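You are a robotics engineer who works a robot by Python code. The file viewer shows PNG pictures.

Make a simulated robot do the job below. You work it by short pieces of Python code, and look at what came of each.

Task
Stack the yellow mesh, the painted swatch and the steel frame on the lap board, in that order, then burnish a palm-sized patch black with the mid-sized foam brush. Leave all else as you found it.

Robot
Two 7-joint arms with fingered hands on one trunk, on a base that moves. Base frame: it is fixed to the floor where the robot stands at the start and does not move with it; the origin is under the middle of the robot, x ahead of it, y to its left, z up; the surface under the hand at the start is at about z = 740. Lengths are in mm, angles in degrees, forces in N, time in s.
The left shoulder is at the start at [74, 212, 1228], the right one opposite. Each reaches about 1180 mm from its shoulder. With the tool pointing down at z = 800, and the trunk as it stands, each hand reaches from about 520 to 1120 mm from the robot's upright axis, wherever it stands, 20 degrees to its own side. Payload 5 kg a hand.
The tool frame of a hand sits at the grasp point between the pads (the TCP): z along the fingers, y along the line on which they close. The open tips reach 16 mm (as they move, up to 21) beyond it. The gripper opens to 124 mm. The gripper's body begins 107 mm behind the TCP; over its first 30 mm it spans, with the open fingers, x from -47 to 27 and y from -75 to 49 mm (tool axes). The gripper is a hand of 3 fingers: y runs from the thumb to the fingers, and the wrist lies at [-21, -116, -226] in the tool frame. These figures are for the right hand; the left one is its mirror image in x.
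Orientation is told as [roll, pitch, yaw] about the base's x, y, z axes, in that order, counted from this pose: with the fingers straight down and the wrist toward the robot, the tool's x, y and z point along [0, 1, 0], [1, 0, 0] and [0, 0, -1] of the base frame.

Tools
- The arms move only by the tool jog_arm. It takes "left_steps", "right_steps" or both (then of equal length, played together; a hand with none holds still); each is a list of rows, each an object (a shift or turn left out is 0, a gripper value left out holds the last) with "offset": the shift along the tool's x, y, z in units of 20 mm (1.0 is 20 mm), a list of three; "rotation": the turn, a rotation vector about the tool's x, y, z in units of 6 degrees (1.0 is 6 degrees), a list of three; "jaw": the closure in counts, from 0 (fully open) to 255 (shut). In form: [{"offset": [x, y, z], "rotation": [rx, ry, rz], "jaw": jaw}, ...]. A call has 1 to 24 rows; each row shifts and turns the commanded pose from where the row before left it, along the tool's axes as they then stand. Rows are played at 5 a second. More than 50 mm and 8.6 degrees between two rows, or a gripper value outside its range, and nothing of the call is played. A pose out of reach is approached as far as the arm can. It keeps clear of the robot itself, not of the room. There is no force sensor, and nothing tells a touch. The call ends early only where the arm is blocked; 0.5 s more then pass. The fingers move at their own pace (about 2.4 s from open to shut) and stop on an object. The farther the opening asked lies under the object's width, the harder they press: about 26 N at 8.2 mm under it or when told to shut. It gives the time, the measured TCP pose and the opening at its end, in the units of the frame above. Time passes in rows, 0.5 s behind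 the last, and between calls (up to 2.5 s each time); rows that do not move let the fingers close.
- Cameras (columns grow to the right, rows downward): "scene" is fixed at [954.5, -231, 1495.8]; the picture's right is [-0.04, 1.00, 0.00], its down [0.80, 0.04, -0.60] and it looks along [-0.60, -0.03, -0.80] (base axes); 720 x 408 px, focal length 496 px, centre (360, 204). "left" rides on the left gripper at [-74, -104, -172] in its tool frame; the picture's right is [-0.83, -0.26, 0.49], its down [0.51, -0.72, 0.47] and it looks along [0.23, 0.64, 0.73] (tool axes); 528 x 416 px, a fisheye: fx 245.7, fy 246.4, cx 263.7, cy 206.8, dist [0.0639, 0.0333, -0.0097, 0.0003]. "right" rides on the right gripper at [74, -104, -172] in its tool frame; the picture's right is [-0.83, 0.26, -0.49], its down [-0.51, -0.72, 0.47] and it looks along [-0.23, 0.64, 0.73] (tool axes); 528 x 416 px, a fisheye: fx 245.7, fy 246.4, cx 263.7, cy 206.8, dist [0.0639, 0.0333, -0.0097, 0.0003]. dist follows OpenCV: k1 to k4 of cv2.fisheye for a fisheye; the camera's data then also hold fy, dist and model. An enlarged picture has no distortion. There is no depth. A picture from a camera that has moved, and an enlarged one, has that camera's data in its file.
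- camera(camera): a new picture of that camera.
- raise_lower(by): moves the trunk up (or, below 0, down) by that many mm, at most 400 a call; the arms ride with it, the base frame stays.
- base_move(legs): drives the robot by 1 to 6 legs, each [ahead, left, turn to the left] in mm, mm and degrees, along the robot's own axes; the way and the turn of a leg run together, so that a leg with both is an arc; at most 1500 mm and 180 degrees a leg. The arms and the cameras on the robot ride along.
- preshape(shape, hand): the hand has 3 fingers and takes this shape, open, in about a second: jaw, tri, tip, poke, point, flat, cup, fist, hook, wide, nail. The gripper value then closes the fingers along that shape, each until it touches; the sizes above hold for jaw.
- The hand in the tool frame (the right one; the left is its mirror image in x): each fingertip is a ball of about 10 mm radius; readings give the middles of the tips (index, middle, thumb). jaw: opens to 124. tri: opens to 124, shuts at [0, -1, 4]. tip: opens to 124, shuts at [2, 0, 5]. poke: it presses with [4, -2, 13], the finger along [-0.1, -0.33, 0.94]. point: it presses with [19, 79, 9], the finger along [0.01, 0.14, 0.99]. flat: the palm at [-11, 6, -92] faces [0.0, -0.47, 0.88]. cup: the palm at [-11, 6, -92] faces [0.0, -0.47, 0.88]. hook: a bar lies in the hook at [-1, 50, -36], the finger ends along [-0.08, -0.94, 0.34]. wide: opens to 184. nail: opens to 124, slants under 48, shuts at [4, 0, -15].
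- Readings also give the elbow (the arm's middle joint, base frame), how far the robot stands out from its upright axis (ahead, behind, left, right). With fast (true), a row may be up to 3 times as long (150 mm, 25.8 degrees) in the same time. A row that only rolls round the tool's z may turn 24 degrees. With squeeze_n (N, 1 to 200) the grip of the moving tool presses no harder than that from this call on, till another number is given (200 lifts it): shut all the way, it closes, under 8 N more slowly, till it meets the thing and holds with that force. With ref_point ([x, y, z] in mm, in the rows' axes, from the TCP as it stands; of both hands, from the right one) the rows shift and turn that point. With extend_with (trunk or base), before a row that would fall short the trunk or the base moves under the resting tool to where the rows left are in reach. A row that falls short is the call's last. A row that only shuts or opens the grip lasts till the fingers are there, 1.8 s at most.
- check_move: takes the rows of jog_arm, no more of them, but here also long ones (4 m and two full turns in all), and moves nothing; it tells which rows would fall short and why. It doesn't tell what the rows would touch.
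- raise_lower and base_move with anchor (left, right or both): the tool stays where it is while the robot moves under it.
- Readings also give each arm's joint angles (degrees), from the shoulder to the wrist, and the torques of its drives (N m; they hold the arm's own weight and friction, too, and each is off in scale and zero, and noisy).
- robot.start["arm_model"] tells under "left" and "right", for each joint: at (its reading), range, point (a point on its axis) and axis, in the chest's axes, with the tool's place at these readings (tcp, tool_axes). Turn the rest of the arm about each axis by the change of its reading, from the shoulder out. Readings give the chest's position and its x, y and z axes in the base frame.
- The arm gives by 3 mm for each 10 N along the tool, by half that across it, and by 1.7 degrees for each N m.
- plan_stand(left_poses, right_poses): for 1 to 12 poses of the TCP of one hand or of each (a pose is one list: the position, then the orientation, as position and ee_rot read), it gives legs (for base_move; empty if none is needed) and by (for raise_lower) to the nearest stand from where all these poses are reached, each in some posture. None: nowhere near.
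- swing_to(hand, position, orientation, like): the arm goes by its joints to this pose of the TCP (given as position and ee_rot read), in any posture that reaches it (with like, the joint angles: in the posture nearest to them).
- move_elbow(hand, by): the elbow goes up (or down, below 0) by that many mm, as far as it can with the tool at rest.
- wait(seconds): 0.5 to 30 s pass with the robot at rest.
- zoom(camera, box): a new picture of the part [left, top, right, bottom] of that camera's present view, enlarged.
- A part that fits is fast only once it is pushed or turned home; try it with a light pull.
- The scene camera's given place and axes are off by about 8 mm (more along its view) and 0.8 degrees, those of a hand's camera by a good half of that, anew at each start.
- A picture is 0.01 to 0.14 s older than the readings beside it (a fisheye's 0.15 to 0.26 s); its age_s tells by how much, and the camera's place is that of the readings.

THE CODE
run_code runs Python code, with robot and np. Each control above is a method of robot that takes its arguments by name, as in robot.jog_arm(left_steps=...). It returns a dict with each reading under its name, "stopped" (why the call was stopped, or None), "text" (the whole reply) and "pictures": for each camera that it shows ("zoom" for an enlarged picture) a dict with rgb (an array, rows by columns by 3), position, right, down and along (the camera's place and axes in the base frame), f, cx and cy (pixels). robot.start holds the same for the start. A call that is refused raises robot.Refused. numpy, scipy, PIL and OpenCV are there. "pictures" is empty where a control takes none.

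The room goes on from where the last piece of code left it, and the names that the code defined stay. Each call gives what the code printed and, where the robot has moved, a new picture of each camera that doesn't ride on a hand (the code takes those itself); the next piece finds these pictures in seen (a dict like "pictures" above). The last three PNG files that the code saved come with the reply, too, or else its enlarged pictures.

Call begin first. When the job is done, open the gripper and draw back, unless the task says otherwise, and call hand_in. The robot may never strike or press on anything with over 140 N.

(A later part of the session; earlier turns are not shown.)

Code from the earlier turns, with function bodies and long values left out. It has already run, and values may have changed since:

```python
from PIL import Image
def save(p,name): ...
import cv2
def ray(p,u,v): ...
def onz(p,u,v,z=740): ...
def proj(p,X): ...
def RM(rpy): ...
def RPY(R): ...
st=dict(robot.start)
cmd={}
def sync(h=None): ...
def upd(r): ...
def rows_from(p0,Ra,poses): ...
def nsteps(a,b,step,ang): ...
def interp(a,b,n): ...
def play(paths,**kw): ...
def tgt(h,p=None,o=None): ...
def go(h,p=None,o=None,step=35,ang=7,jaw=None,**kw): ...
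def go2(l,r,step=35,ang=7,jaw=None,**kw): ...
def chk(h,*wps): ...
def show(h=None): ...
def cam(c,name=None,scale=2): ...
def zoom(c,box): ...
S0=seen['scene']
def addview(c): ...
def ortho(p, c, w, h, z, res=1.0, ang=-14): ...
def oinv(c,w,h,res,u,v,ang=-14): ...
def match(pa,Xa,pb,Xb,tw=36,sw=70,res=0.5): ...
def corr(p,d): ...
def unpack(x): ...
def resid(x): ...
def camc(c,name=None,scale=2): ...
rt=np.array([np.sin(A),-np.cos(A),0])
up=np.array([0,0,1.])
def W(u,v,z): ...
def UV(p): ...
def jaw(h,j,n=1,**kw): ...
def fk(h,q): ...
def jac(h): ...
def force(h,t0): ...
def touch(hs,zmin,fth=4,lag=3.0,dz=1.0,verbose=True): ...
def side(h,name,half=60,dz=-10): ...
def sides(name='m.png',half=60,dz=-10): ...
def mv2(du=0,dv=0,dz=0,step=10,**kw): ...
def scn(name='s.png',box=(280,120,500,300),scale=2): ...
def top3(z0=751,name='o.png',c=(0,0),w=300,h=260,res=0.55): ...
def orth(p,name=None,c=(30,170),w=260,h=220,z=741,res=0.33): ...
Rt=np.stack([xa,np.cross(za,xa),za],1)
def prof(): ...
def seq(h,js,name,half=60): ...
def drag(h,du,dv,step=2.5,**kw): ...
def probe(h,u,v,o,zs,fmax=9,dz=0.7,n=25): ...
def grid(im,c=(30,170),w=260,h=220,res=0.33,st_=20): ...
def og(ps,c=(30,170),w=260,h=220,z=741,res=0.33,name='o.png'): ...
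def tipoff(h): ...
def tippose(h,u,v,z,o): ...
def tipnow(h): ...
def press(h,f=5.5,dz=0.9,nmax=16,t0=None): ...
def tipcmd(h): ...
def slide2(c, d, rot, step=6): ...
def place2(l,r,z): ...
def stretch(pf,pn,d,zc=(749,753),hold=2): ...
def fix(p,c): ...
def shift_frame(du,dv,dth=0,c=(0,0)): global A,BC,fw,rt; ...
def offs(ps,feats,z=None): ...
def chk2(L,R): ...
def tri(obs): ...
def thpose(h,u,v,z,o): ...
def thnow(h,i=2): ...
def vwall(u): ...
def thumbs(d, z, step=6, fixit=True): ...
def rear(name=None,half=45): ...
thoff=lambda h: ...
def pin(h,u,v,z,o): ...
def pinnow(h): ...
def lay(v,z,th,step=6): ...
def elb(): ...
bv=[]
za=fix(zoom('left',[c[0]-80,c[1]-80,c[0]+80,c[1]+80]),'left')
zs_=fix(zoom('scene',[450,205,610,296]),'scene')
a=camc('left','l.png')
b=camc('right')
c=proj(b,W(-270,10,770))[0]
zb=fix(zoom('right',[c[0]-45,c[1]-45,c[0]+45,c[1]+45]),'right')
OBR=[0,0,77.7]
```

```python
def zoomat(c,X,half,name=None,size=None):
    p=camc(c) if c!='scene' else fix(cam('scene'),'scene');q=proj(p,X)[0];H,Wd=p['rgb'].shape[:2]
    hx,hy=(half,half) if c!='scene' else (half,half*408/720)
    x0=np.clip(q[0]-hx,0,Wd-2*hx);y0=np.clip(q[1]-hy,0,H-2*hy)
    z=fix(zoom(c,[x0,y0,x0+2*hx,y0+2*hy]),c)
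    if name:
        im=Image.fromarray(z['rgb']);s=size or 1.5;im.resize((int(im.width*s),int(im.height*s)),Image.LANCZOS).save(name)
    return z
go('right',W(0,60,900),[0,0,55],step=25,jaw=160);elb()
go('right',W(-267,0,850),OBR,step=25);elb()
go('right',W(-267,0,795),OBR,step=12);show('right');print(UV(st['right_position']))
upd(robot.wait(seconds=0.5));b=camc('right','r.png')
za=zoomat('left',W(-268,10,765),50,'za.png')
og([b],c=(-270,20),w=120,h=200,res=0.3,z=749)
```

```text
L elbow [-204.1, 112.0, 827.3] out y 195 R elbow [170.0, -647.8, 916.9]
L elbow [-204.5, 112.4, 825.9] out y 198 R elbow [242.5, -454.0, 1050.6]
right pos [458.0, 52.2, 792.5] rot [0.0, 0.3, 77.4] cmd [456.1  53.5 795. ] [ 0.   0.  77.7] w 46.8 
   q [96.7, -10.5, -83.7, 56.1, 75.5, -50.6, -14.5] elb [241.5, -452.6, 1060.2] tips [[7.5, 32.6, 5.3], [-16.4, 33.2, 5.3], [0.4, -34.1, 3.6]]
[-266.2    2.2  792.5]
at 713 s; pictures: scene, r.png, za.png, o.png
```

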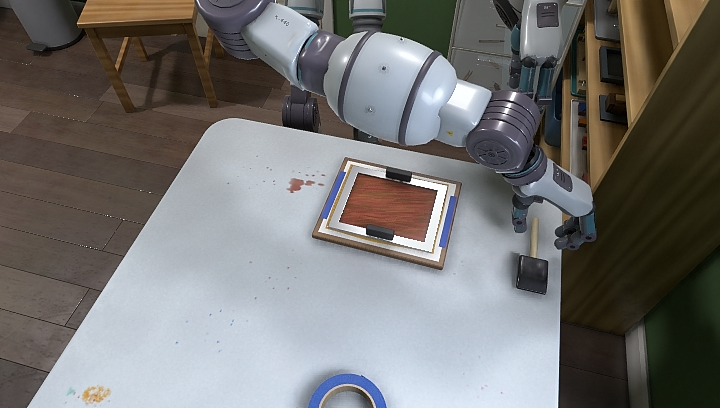

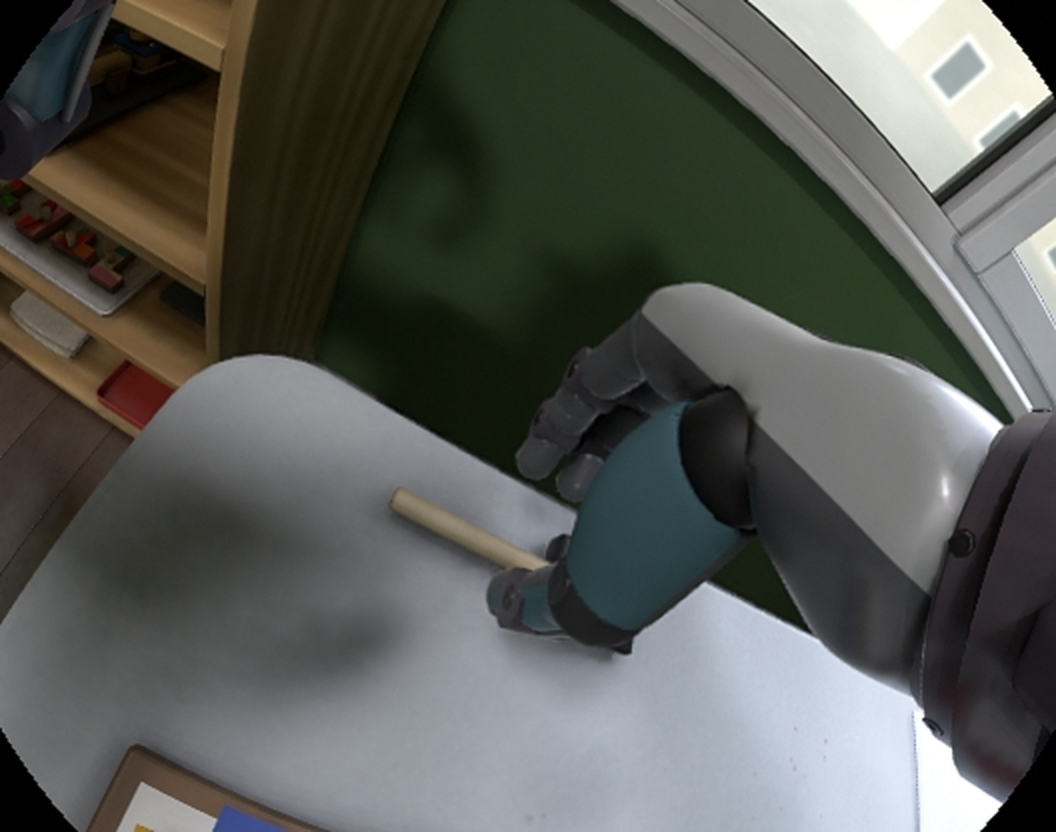

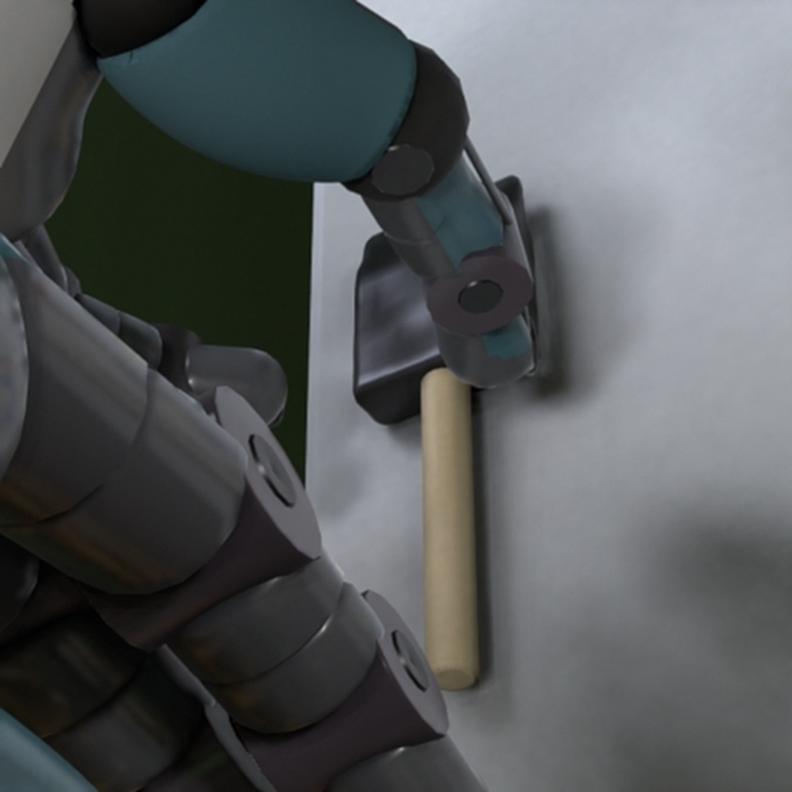

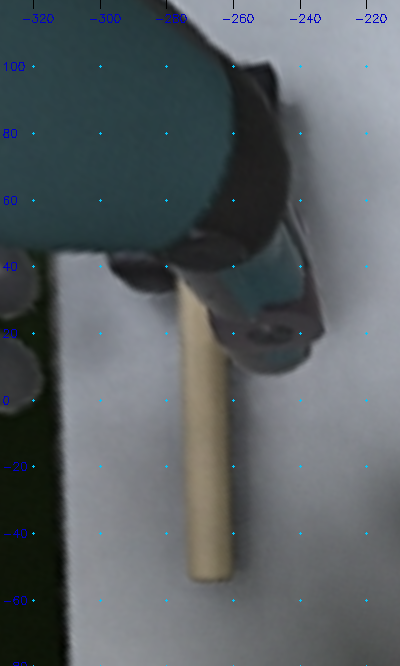

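```python
go('right',W(-268.6,0,770),OBR,step=8,jaw=175);go('right',W(-268.6,0,762),OBR,step=4)
T0=touch('right',748,fth=2.5,lag=2.5)
print(UV(st['right_position']))
b=camc('right','r.png');za=zoomat('left',W(-268,10,760),45,'za.png');zz=zoomat('scene',W(-268,10,770),70,'s.png')
```

```text
right cmd 761.0 z 760.4 lag 0.0 f [ 0.1 -0.7  0.1] w 38.9 |
 right cmd 760.0 z 759.8 lag 0.4 f [ 0.1 -0.8 -0.1] w 38.9 |
 right cmd 759.0 z 758.7 lag 0.3 f [-0.6 -0.8  0.3] w 38.9 |
 right cmd 758.0 z 756.6 lag -0.8 f [-0.7 -1.8  1. ] w 38.9 |
 right cmd 757.0 z 756.0 lag -0.4 f [1.  0.7 0.1] w 38.9 |
 right cmd 756.0 z 755.9 lag 0.5 f [-0.4 -1.2  3. ] w 38.9 |
 right cmd 755.0 z 755.7 lag 1.3 f [1.2 0.7 3.7] w 39.6 |
[-268.5    0.6  755.7]
at 718 s; pictures: scene, r.png, za.png, s.png
```

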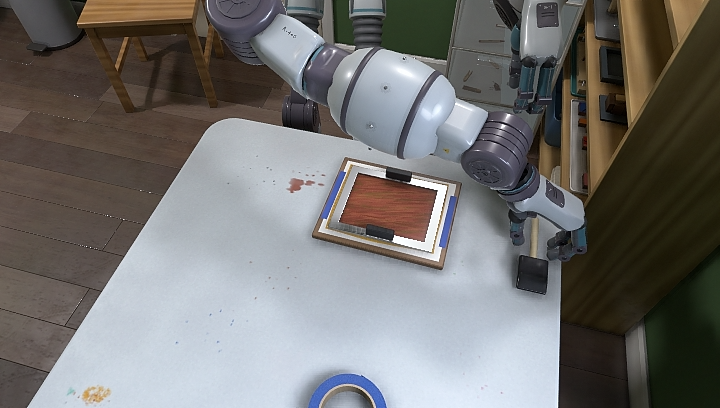

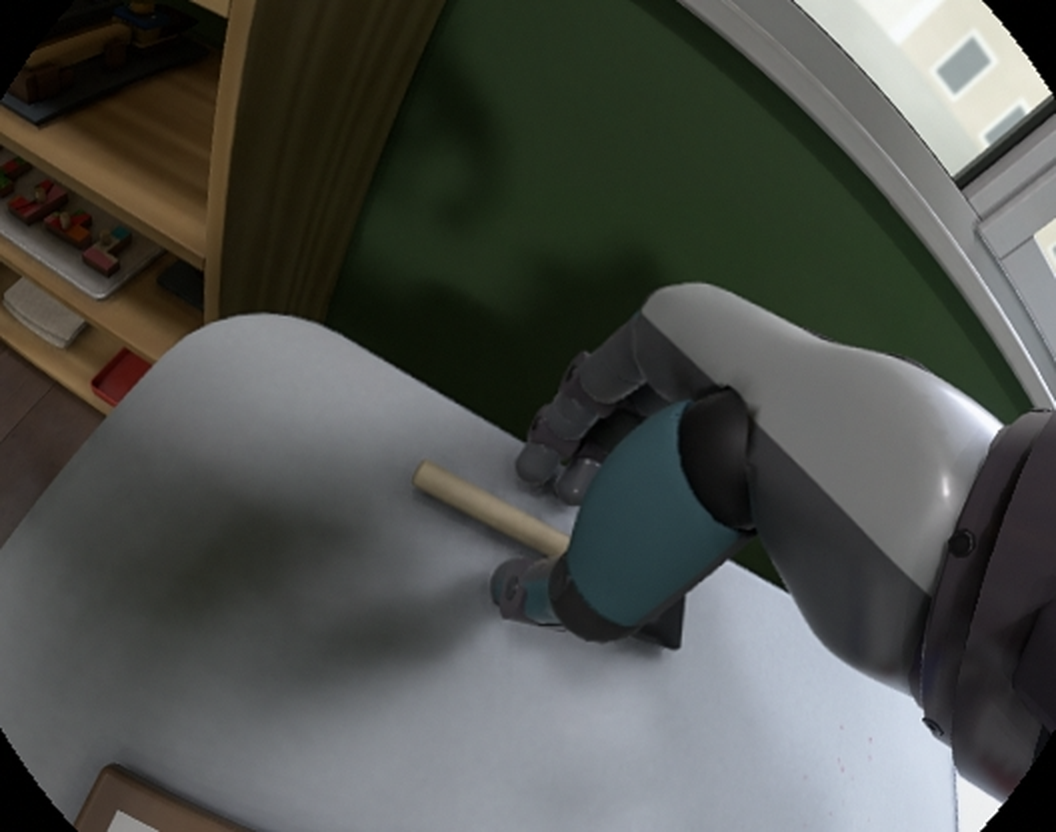

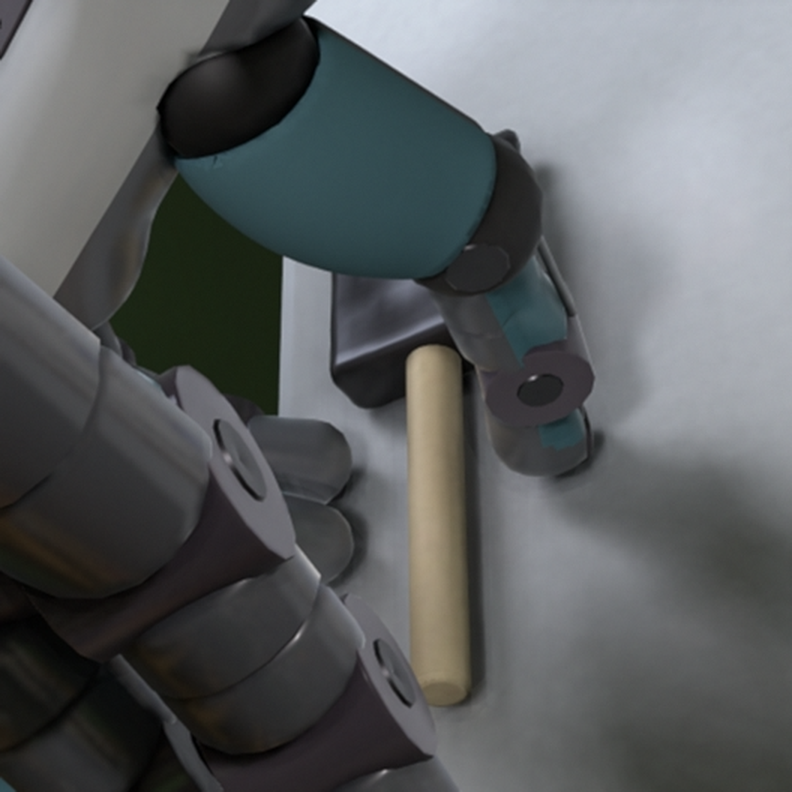

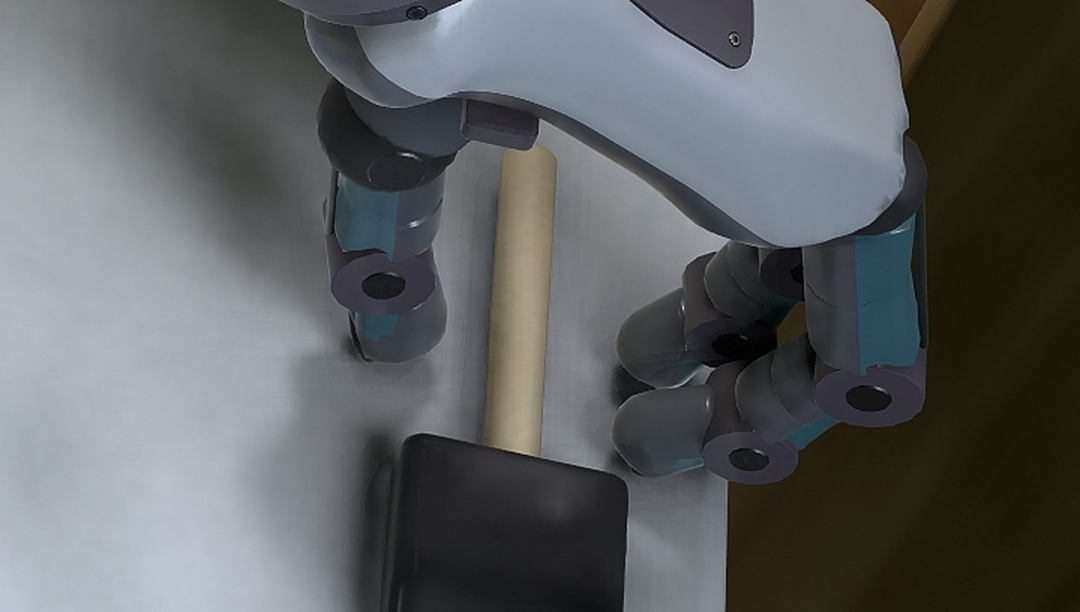

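```python
go('right',cmd['right'][0]+2*rt+0.5*up)
play({'right':[(cmd['right'][0],cmd['right'][1],j) for j in (195,215,235,255,255,255,255)]},squeeze_n=200)
show('right');pick=(UV(st['right_position']),list(st['right_ee_rot']),cmd['right']);print(pick[:2])
z0=zoomat('scene',W(-268,20,770),70)
go('right',cmd['right'][0]+30*up,step=5);show('right')
z1=zoomat('scene',W(-268,20,790),70)
Image.fromarray(np.hstack([z0['rgb'],z1['rgb']])).save('s.png')
b=camc('right','r.png');za=zoomat('left',W(-268,10,785),45,'za.png')
```

```text
right pos [455.4, 51.6, 756.4] rot [0.1, 0.1, 77.5] cmd [456.   53.1 755.5] [ 0.   0.  77.7] w 5.7 
   q [93.9, -11.2, -83.7, 53.4, 74.6, -48.7, -17.1] elb [239.3, -449.0, 1037.3] tips [[7.9, 10.5, 4.4], [-15.7, 11.5, 5.2], [0.4, -15.3, 4.0]]
(array([-265. ,   -0.2,  756.4]), [0.1, 0.1, 77.5])
right pos [457.2, 52.9, 784.2] rot [0.0, 0.2, 77.5] cmd [456.   53.1 785.5] [ 0.   0.  77.7] w 0.2 
   q [95.9, -10.6, -83.5, 55.6, 75.0, -50.2, -15.1] elb [244.6, -451.9, 1058.1] tips [[8.3, 6.0, 5.7], [-15.5, 1.6, 3.3], [-1.0, -6.5, 2.5]]
at 723 s; pictures: scene, s.png, r.png, za.png
```

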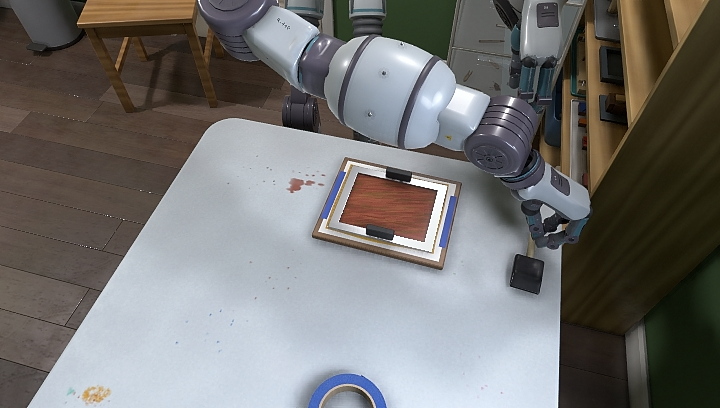

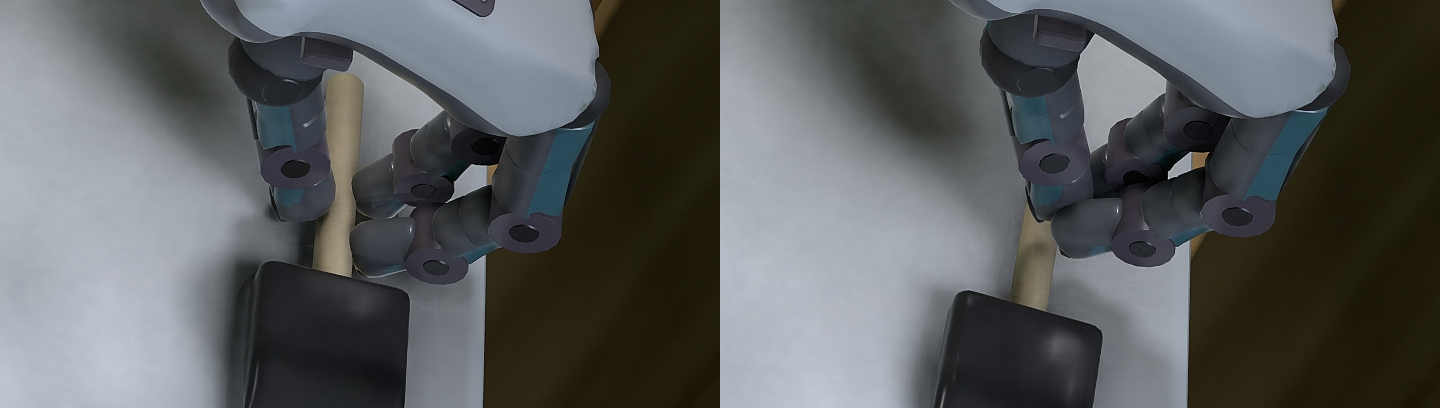

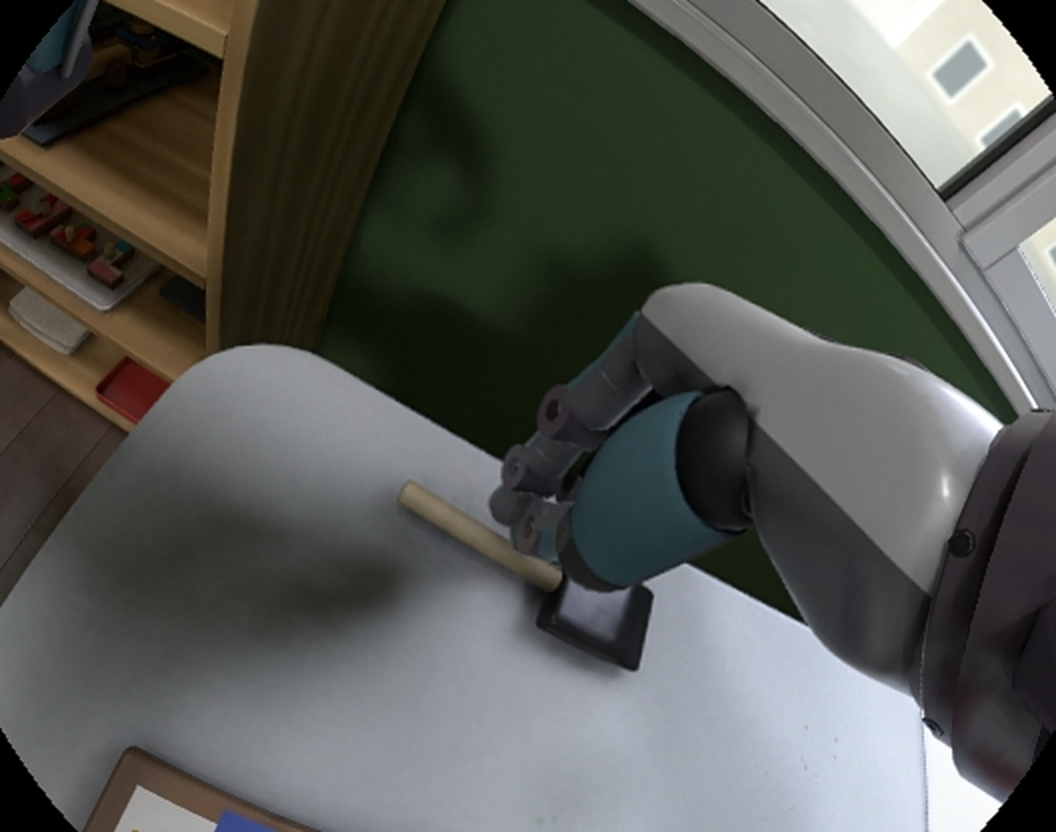

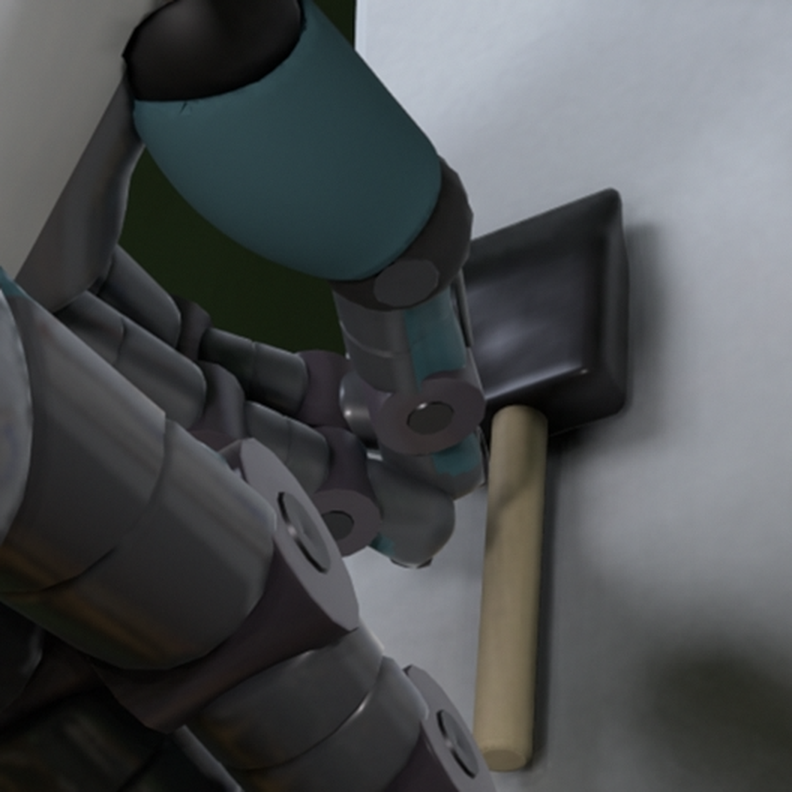

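```python
go('right',W(-230,20,880),OBR,step=20,jaw=100)
zb0=zoomat('scene',W(-262,20,750),80,'s.png')
go('right',W(100,120,930),[0,0,20],step=30)
pos=W(230,230,930);Sc=fix(S0,'scene')
print(chk('right',(pos,Rt)))
go('right',pos,Rt);show('right')
def prof(y0=-50,y1=110,z0=-130,z1=20,xp=0,res=0.3):
    p0=np.array(st['right_position']);Rr=RM(st['right_ee_rot'])
    z=zoomat('scene',p0+Rr@np.array([0,(y0+y1)/2,(z0+z1)/2]),135)
    u,v=np.meshgrid(np.arange(y0,y1,res),np.arange(z0,z1,res))
    X=p0+u[...,None]*Rr[:,1]+v[...,None]*Rr[:,2]+xp*Rr[:,0]
    uv=proj(z,X.reshape(-1,3)).astype(np.float32).reshape(*u.shape,2)
    im=cv2.remap(z['rgb'],uv[...,0],uv[...,1],cv2.INTER_CUBIC)
    for yy in range(-40,y1,20):
        cv2.putText(im,str(yy),(int((yy-y0)/res)-8,12),0,0.4,(255,255,0),1)
        for zz in range(-120,z1,20): cv2.circle(im,(int((yy-y0)/res),int((zz-z0)/res)),1,(255,255,0),-1)
    for zz in range(-120,z1,20): cv2.putText(im,str(zz),(2,int((zz-z0)/res)+4),0,0.4,(255,255,0),1)
    for t in st['right_fingertips']:
        cv2.circle(im,(int((t[1]-y0)/res),int((t[2]-z0)/res)),3,(255,0,0),-1)
    return im
ims=[]
upd(robot.preshape(shape='hook',hand='right'))
for j in (0,60,110,160,210,255):
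    jaw('right',j);print(j,st['right_width'],st['right_fingertips']);ims.append(prof(xp=10))
Image.fromarray(np.vstack([np.hstack(ims[:3]),np.hstack(ims[3:])])).save('m.png')
```

```text
every row is in reach
right fingertips at the last pose, as now bent (base frame): [[593.0, -520.0, 932.0], [580.0, -528.0, 913.0], [535.0, -443.0, 927.0]]
right pos [559.9, -484.9, 929.2] rot [50.4, 0.1, -57.2] cmd [ 559.  -484.4  930. ] [ 50.    0.  -57.3] w 71.9 
   q [80.5, 42.1, -65.5, 114.3, 6.8, -82.6, 139.2] elb [121.2, -871.5, 1010.1] tips [[8.4, 46.5, 4.9], [-16.2, 47.4, 5.3], [0.0, -49.2, 2.8]]
0 39.9 [[12.2, 42.1, -20.0], [-15.2, 45.3, -12.7], [62.3, 59.1, -51.5]]
60 29.5 [[11.2, 26.0, -29.0], [-14.9, 29.1, -22.5], [57.8, 62.4, -52.5]]
110 22.6 [[11.3, 17.6, -36.6], [-14.3, 18.4, -29.9], [56.0, 62.8, -52.1]]
160 15.9 [[10.6, 11.6, -44.4], [-14.5, 12.0, -39.9], [56.4, 62.6, -52.5]]
210 8.4 [[11.0, 6.7, -55.1], [-13.9, 6.9, -50.9], [49.8, 63.6, -54.0]]
255 0.0 [[11.2, 4.3, -68.1], [-14.1, 3.3, -64.3], [49.5, 65.9, -53.0]]
at 738 s; pictures: scene, s.png, m.png
```

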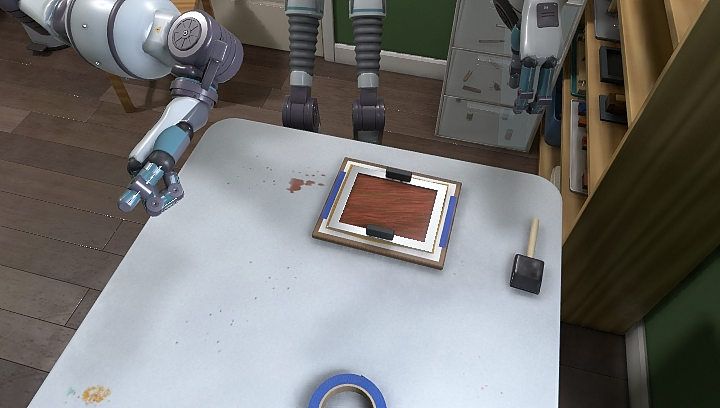

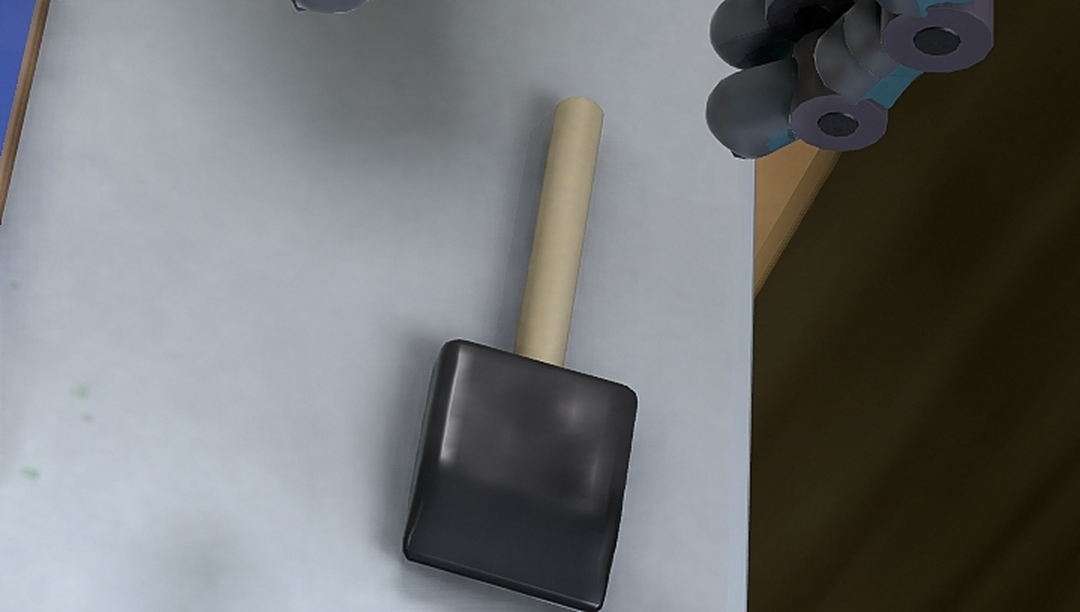

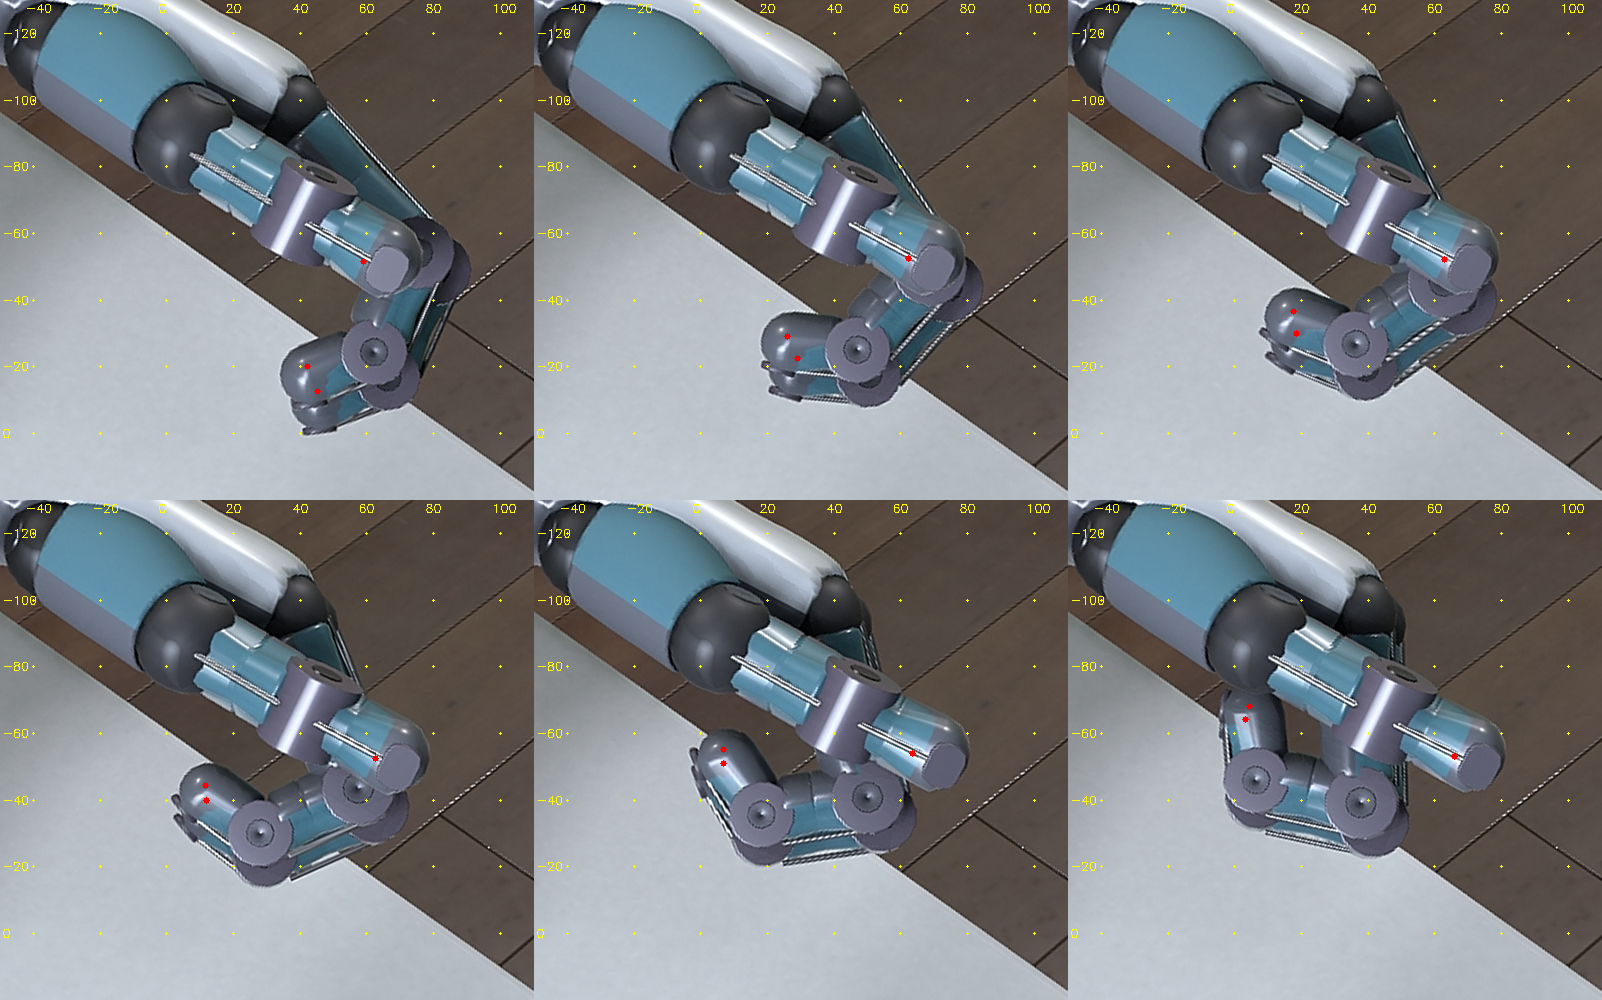

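```python
upd(robot.preshape(shape='jaw',hand='right'));jaw('right',170)
print(chk('left',([250,130,1050],[0,-20,10])))
go('right',W(150,130,930),[0,0,20],step=30)
go('right',W(0,60,900),[0,0,55],step=25);elb()
zb0=zoomat('scene',W(-262,20,750),80)
go('right',W(-262,0,800),[0,0,74],step=25);elb()
upd(robot.wait(seconds=0.5));b=camc('right')
og([zb0,b],c=(-262,20),w=140,h=200,res=0.28,z=748)
```

```text
every row is in reach
left fingertips at the last pose, as now bent (base frame): [[285.0, 129.0, 1056.0], [281.0, 151.0, 1056.0], [220.0, 126.0, 1035.0]]
L elbow [-205.1, 109.3, 826.2] out y 196 R elbow [252.9, -743.2, 1135.7]
L elbow [-205.1, 109.3, 826.2] out y 196 R elbow [257.8, -466.8, 1082.5]
at 749 s; pictures: scene, o.png
```

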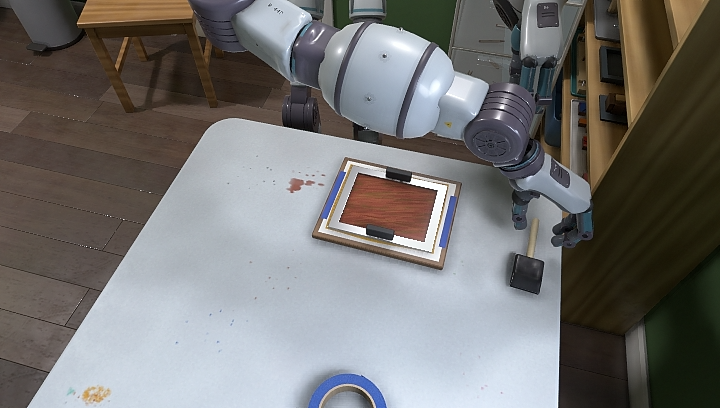

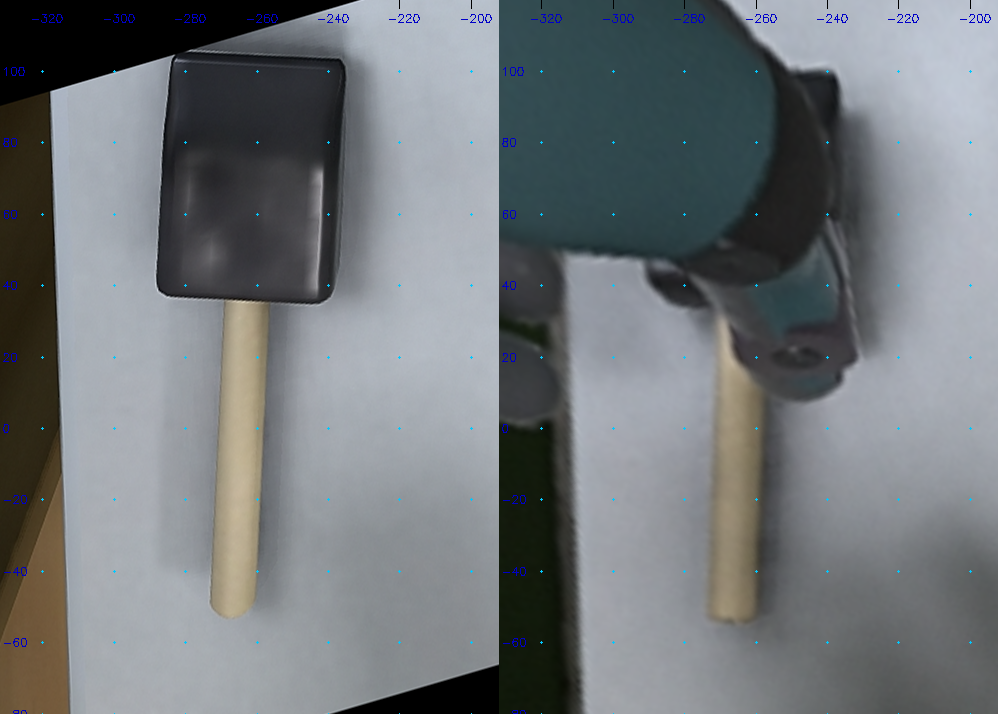

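```python
import inspect
show('right');show('left');elb()
```

```text
right pos [455.6, 49.6, 800.9] rot [0.0, 0.0, 74.0] cmd [454.9  48.6 800. ] [ 0.  0. 74.] w 40.7 
   q [99.8, -8.9, -89.0, 59.3, 76.5, -47.3, -6.6] elb [257.8, -466.8, 1082.5] tips [[8.0, 30.1, 4.7], [-15.0, 29.8, 4.8], [-0.6, -32.2, 3.5]]
left pos [229.9, 20.9, 899.4] rot [0.2, 0.2, 5.1] cmd [230.  20. 900.] [0. 0. 5.] w 46.3 
   q [21.2, 32.0, 21.3, 142.1, 35.1, -100.8, 16.6] elb [-205.1, 109.3, 826.2] tips [[-7.5, 33.6, 5.4], [15.0, 33.8, 4.9], [0.0, -34.0, 2.6]]
L elbow [-205.1, 109.3, 826.2] out y 196 R elbow [257.8, -466.8, 1082.5]
at 749 s; pictures: none, as the robot has not moved
```

```python
s=cam('scene','s.png',2);pr=camc('right','r.png');pl=camc('left','l.png')
```

```text
at 749 s; pictures: s.png, r.png, l.png
```

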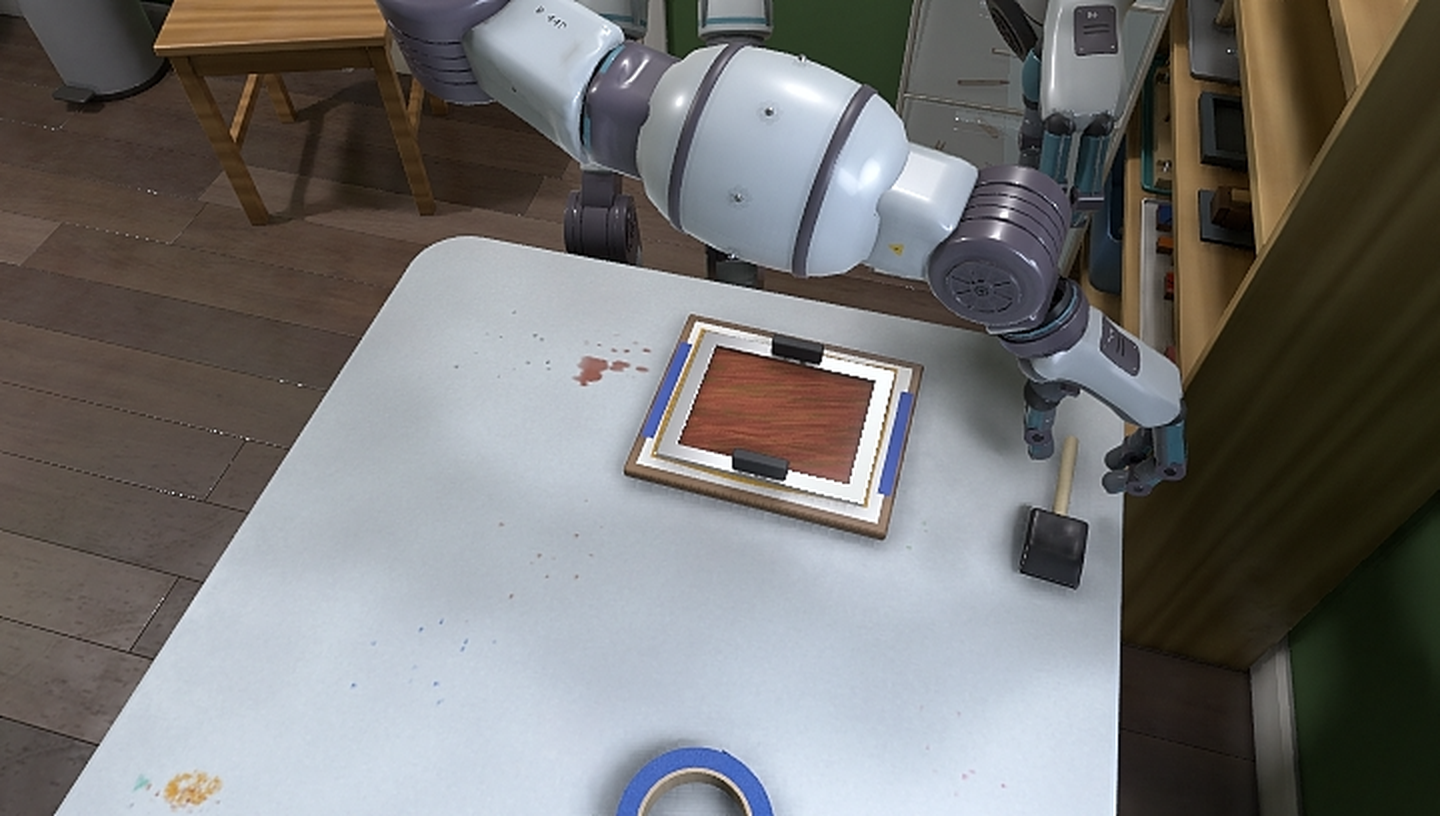

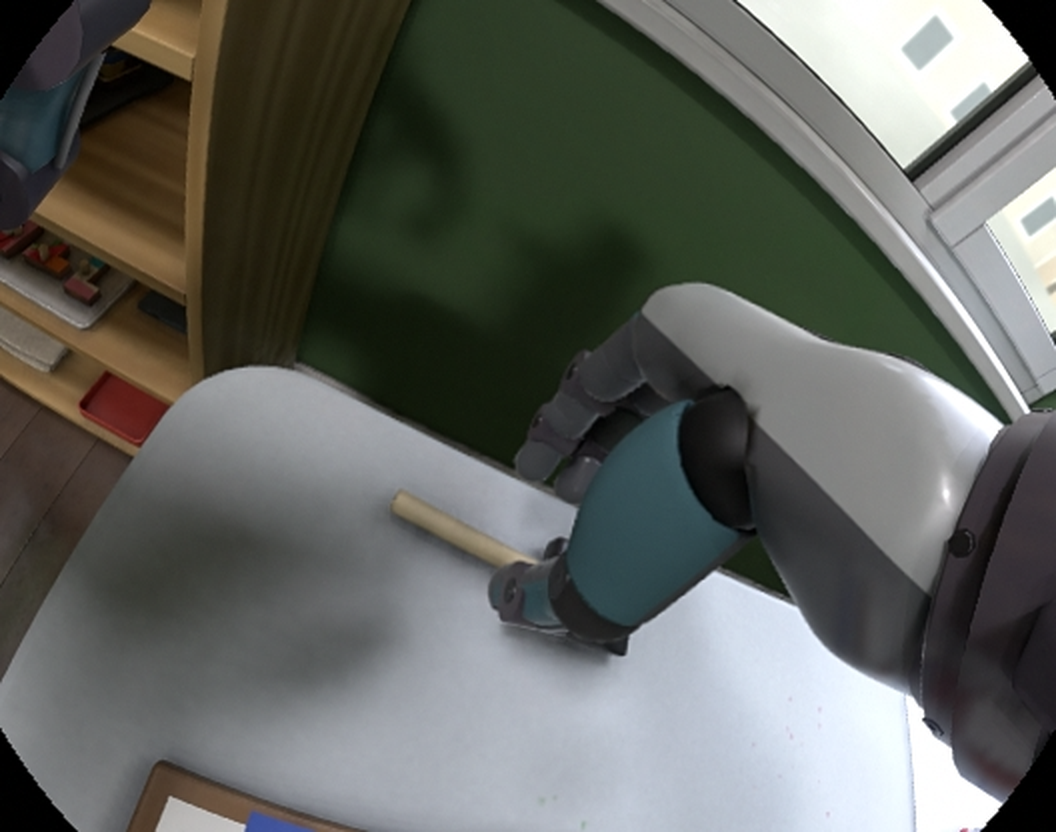

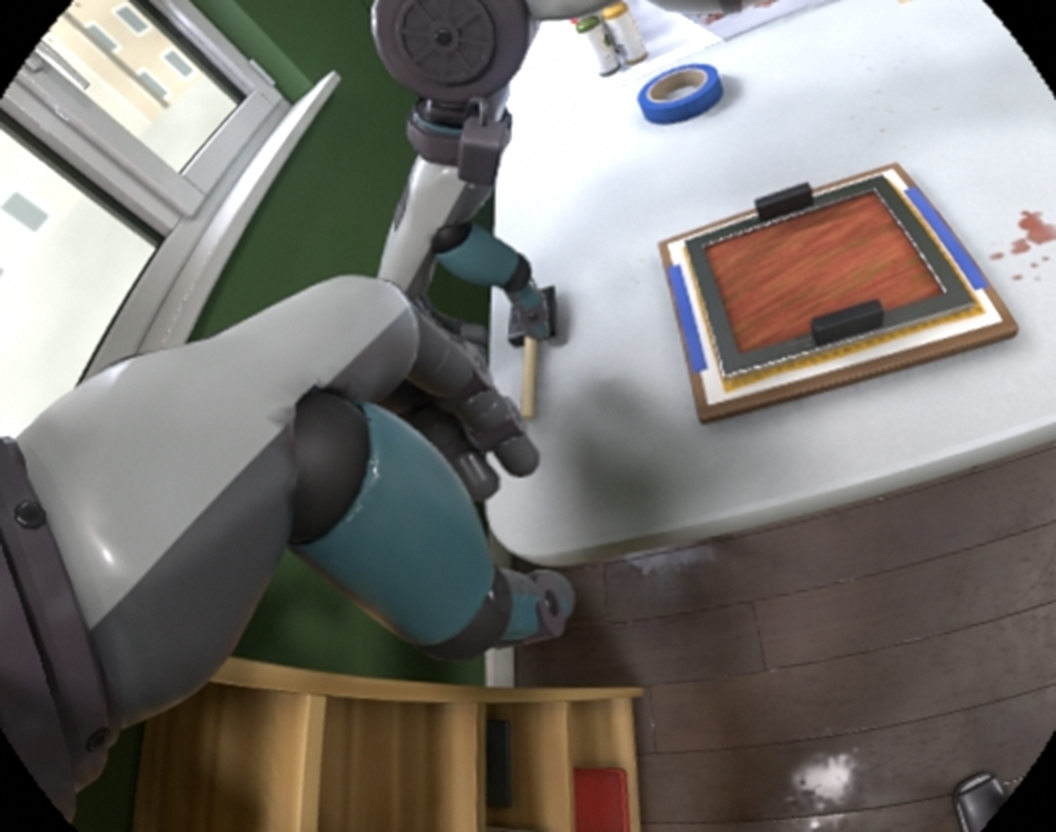

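```python
go('right',W(-220,10,830),[0,0,73.7])
r=upd(robot.preshape(shape='nail',hand='right'))
for j in (170,190,205):
    jaw('right',j,2);print(j,st['right_width'],st['right_fingertips'])
go('right',W(-263,12,790),[0,0,73.7])
show('right')
z=side('right','a.png',60);s=scn('s.png',(470,160,620,310),2)
print(chk('right',(W(-263,12,756),[0,0,73.7]),(W(-263,140,785),[0,0,76]),(W(-105,140,785),[0,0,76]),(W(-105,140,757),[0,0,76])))
```

```text
170 41.8 [[3.7, 29.8, -14.6], [-12.7, -3.5, -57.1], [3.2, -32.5, -16.3]]
190 31.0 [[4.7, 26.4, -13.7], [-12.7, -3.5, -57.1], [3.3, -26.9, -15.8]]
205 24.1 [[5.7, 21.4, -14.4], [-13.1, -5.0, -56.3], [3.6, -23.2, -16.1]]
right pos [468.2, 48.3, 790.9] rot [0.1, 0.2, 73.7] cmd [466.8  46.7 790. ] [ 0.   0.  73.7] w 23.7 
   q [99.0, -9.8, -88.2, 56.3, 77.1, -47.3, -9.1] elb [253.8, -458.0, 1072.8] tips [[4.4, 22.1, -14.6], [-13.3, -3.8, -56.4], [3.6, -23.2, -16.1]]
right hand would fall short: row 2 (row 2: joint 2 at its end (1 is at the shoulder); short by 12.0 mm and 0.0 degrees; another posture of the arm reaches the last pose; with extend_with the robot looks for a place from which the rows are in reach)
right fingertips at the last pose, as now bent (base frame): [[554.0, -115.0, 771.0], [565.0, -145.0, 814.0], [545.0, -159.0, 773.0]]
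at 756 s; pictures: scene, a.png, s.png
```

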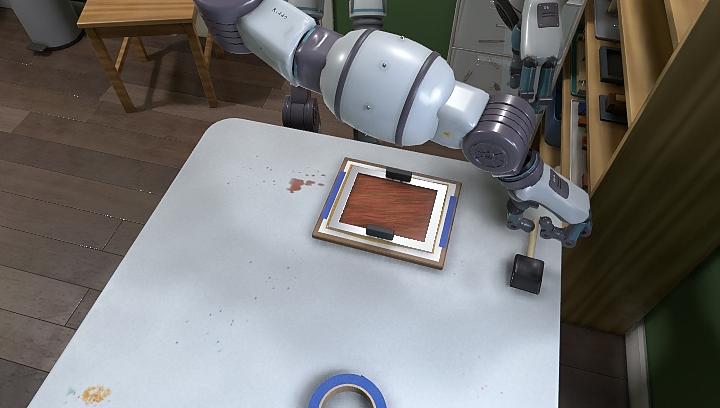

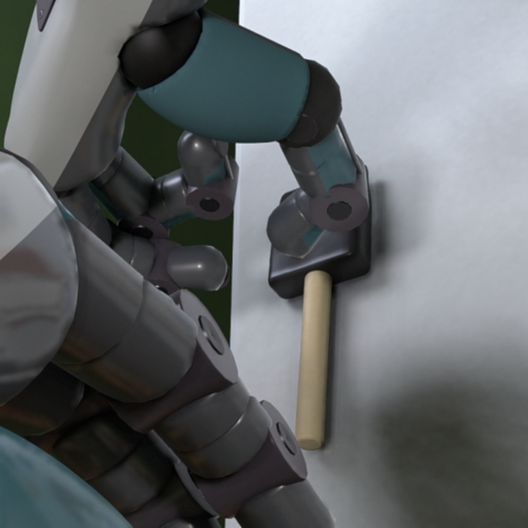

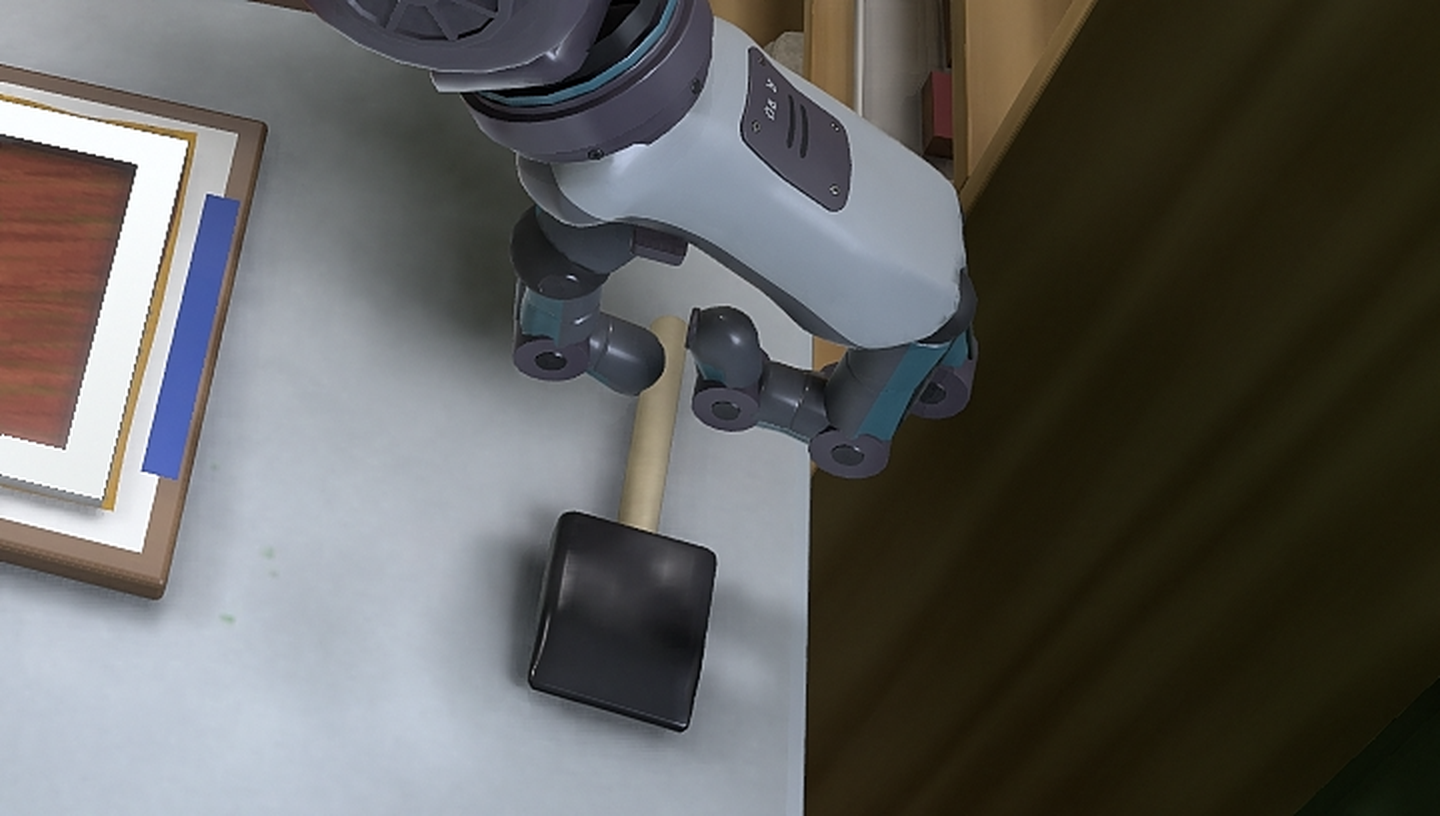

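```python
print(chk('right',(W(-263,18,738),[0,0,73.7]),(W(-263,18,765),[0,0,73.7]),(W(-190,110,765),[0,0,76]),(W(-105,145,765),[0,0,76]),(W(-105,145,740),[0,0,76])))
jaw('right',200,2)
go('right',W(-263,17,760),[0,0,73.7],step=15)
go('right',W(-263,17,748),[0,0,73.7],step=8)
show('right');print(UV(st['right_position']))
z=side('right','a.png',45,dz=10);s=scn('s.png',(490,200,590,290),2)
zr=zoomat('right',W(-264,15,750),70,'r.png')
```

```text
every row is in reach
right fingertips at the last pose, as now bent (base frame): [[559.0, -116.0, 754.0], [570.0, -146.0, 797.0], [550.0, -161.0, 756.0]]
right pos [472.5, 45.0, 748.0] rot [0.0, 0.0, 73.7] cmd [471.6  45.5 748. ] [ 0.   0.  73.7] w 26.9 
   q [96.5, -11.0, -89.1, 52.0, 77.8, -44.6, -12.8] elb [243.6, -450.0, 1057.1] tips [[4.5, 24.1, -13.3], [-13.3, -3.8, -56.4], [2.8, -23.3, -16.7]]
[-262.8   18.   748. ]
at 758 s; pictures: scene, a.png, s.png, r.png
```

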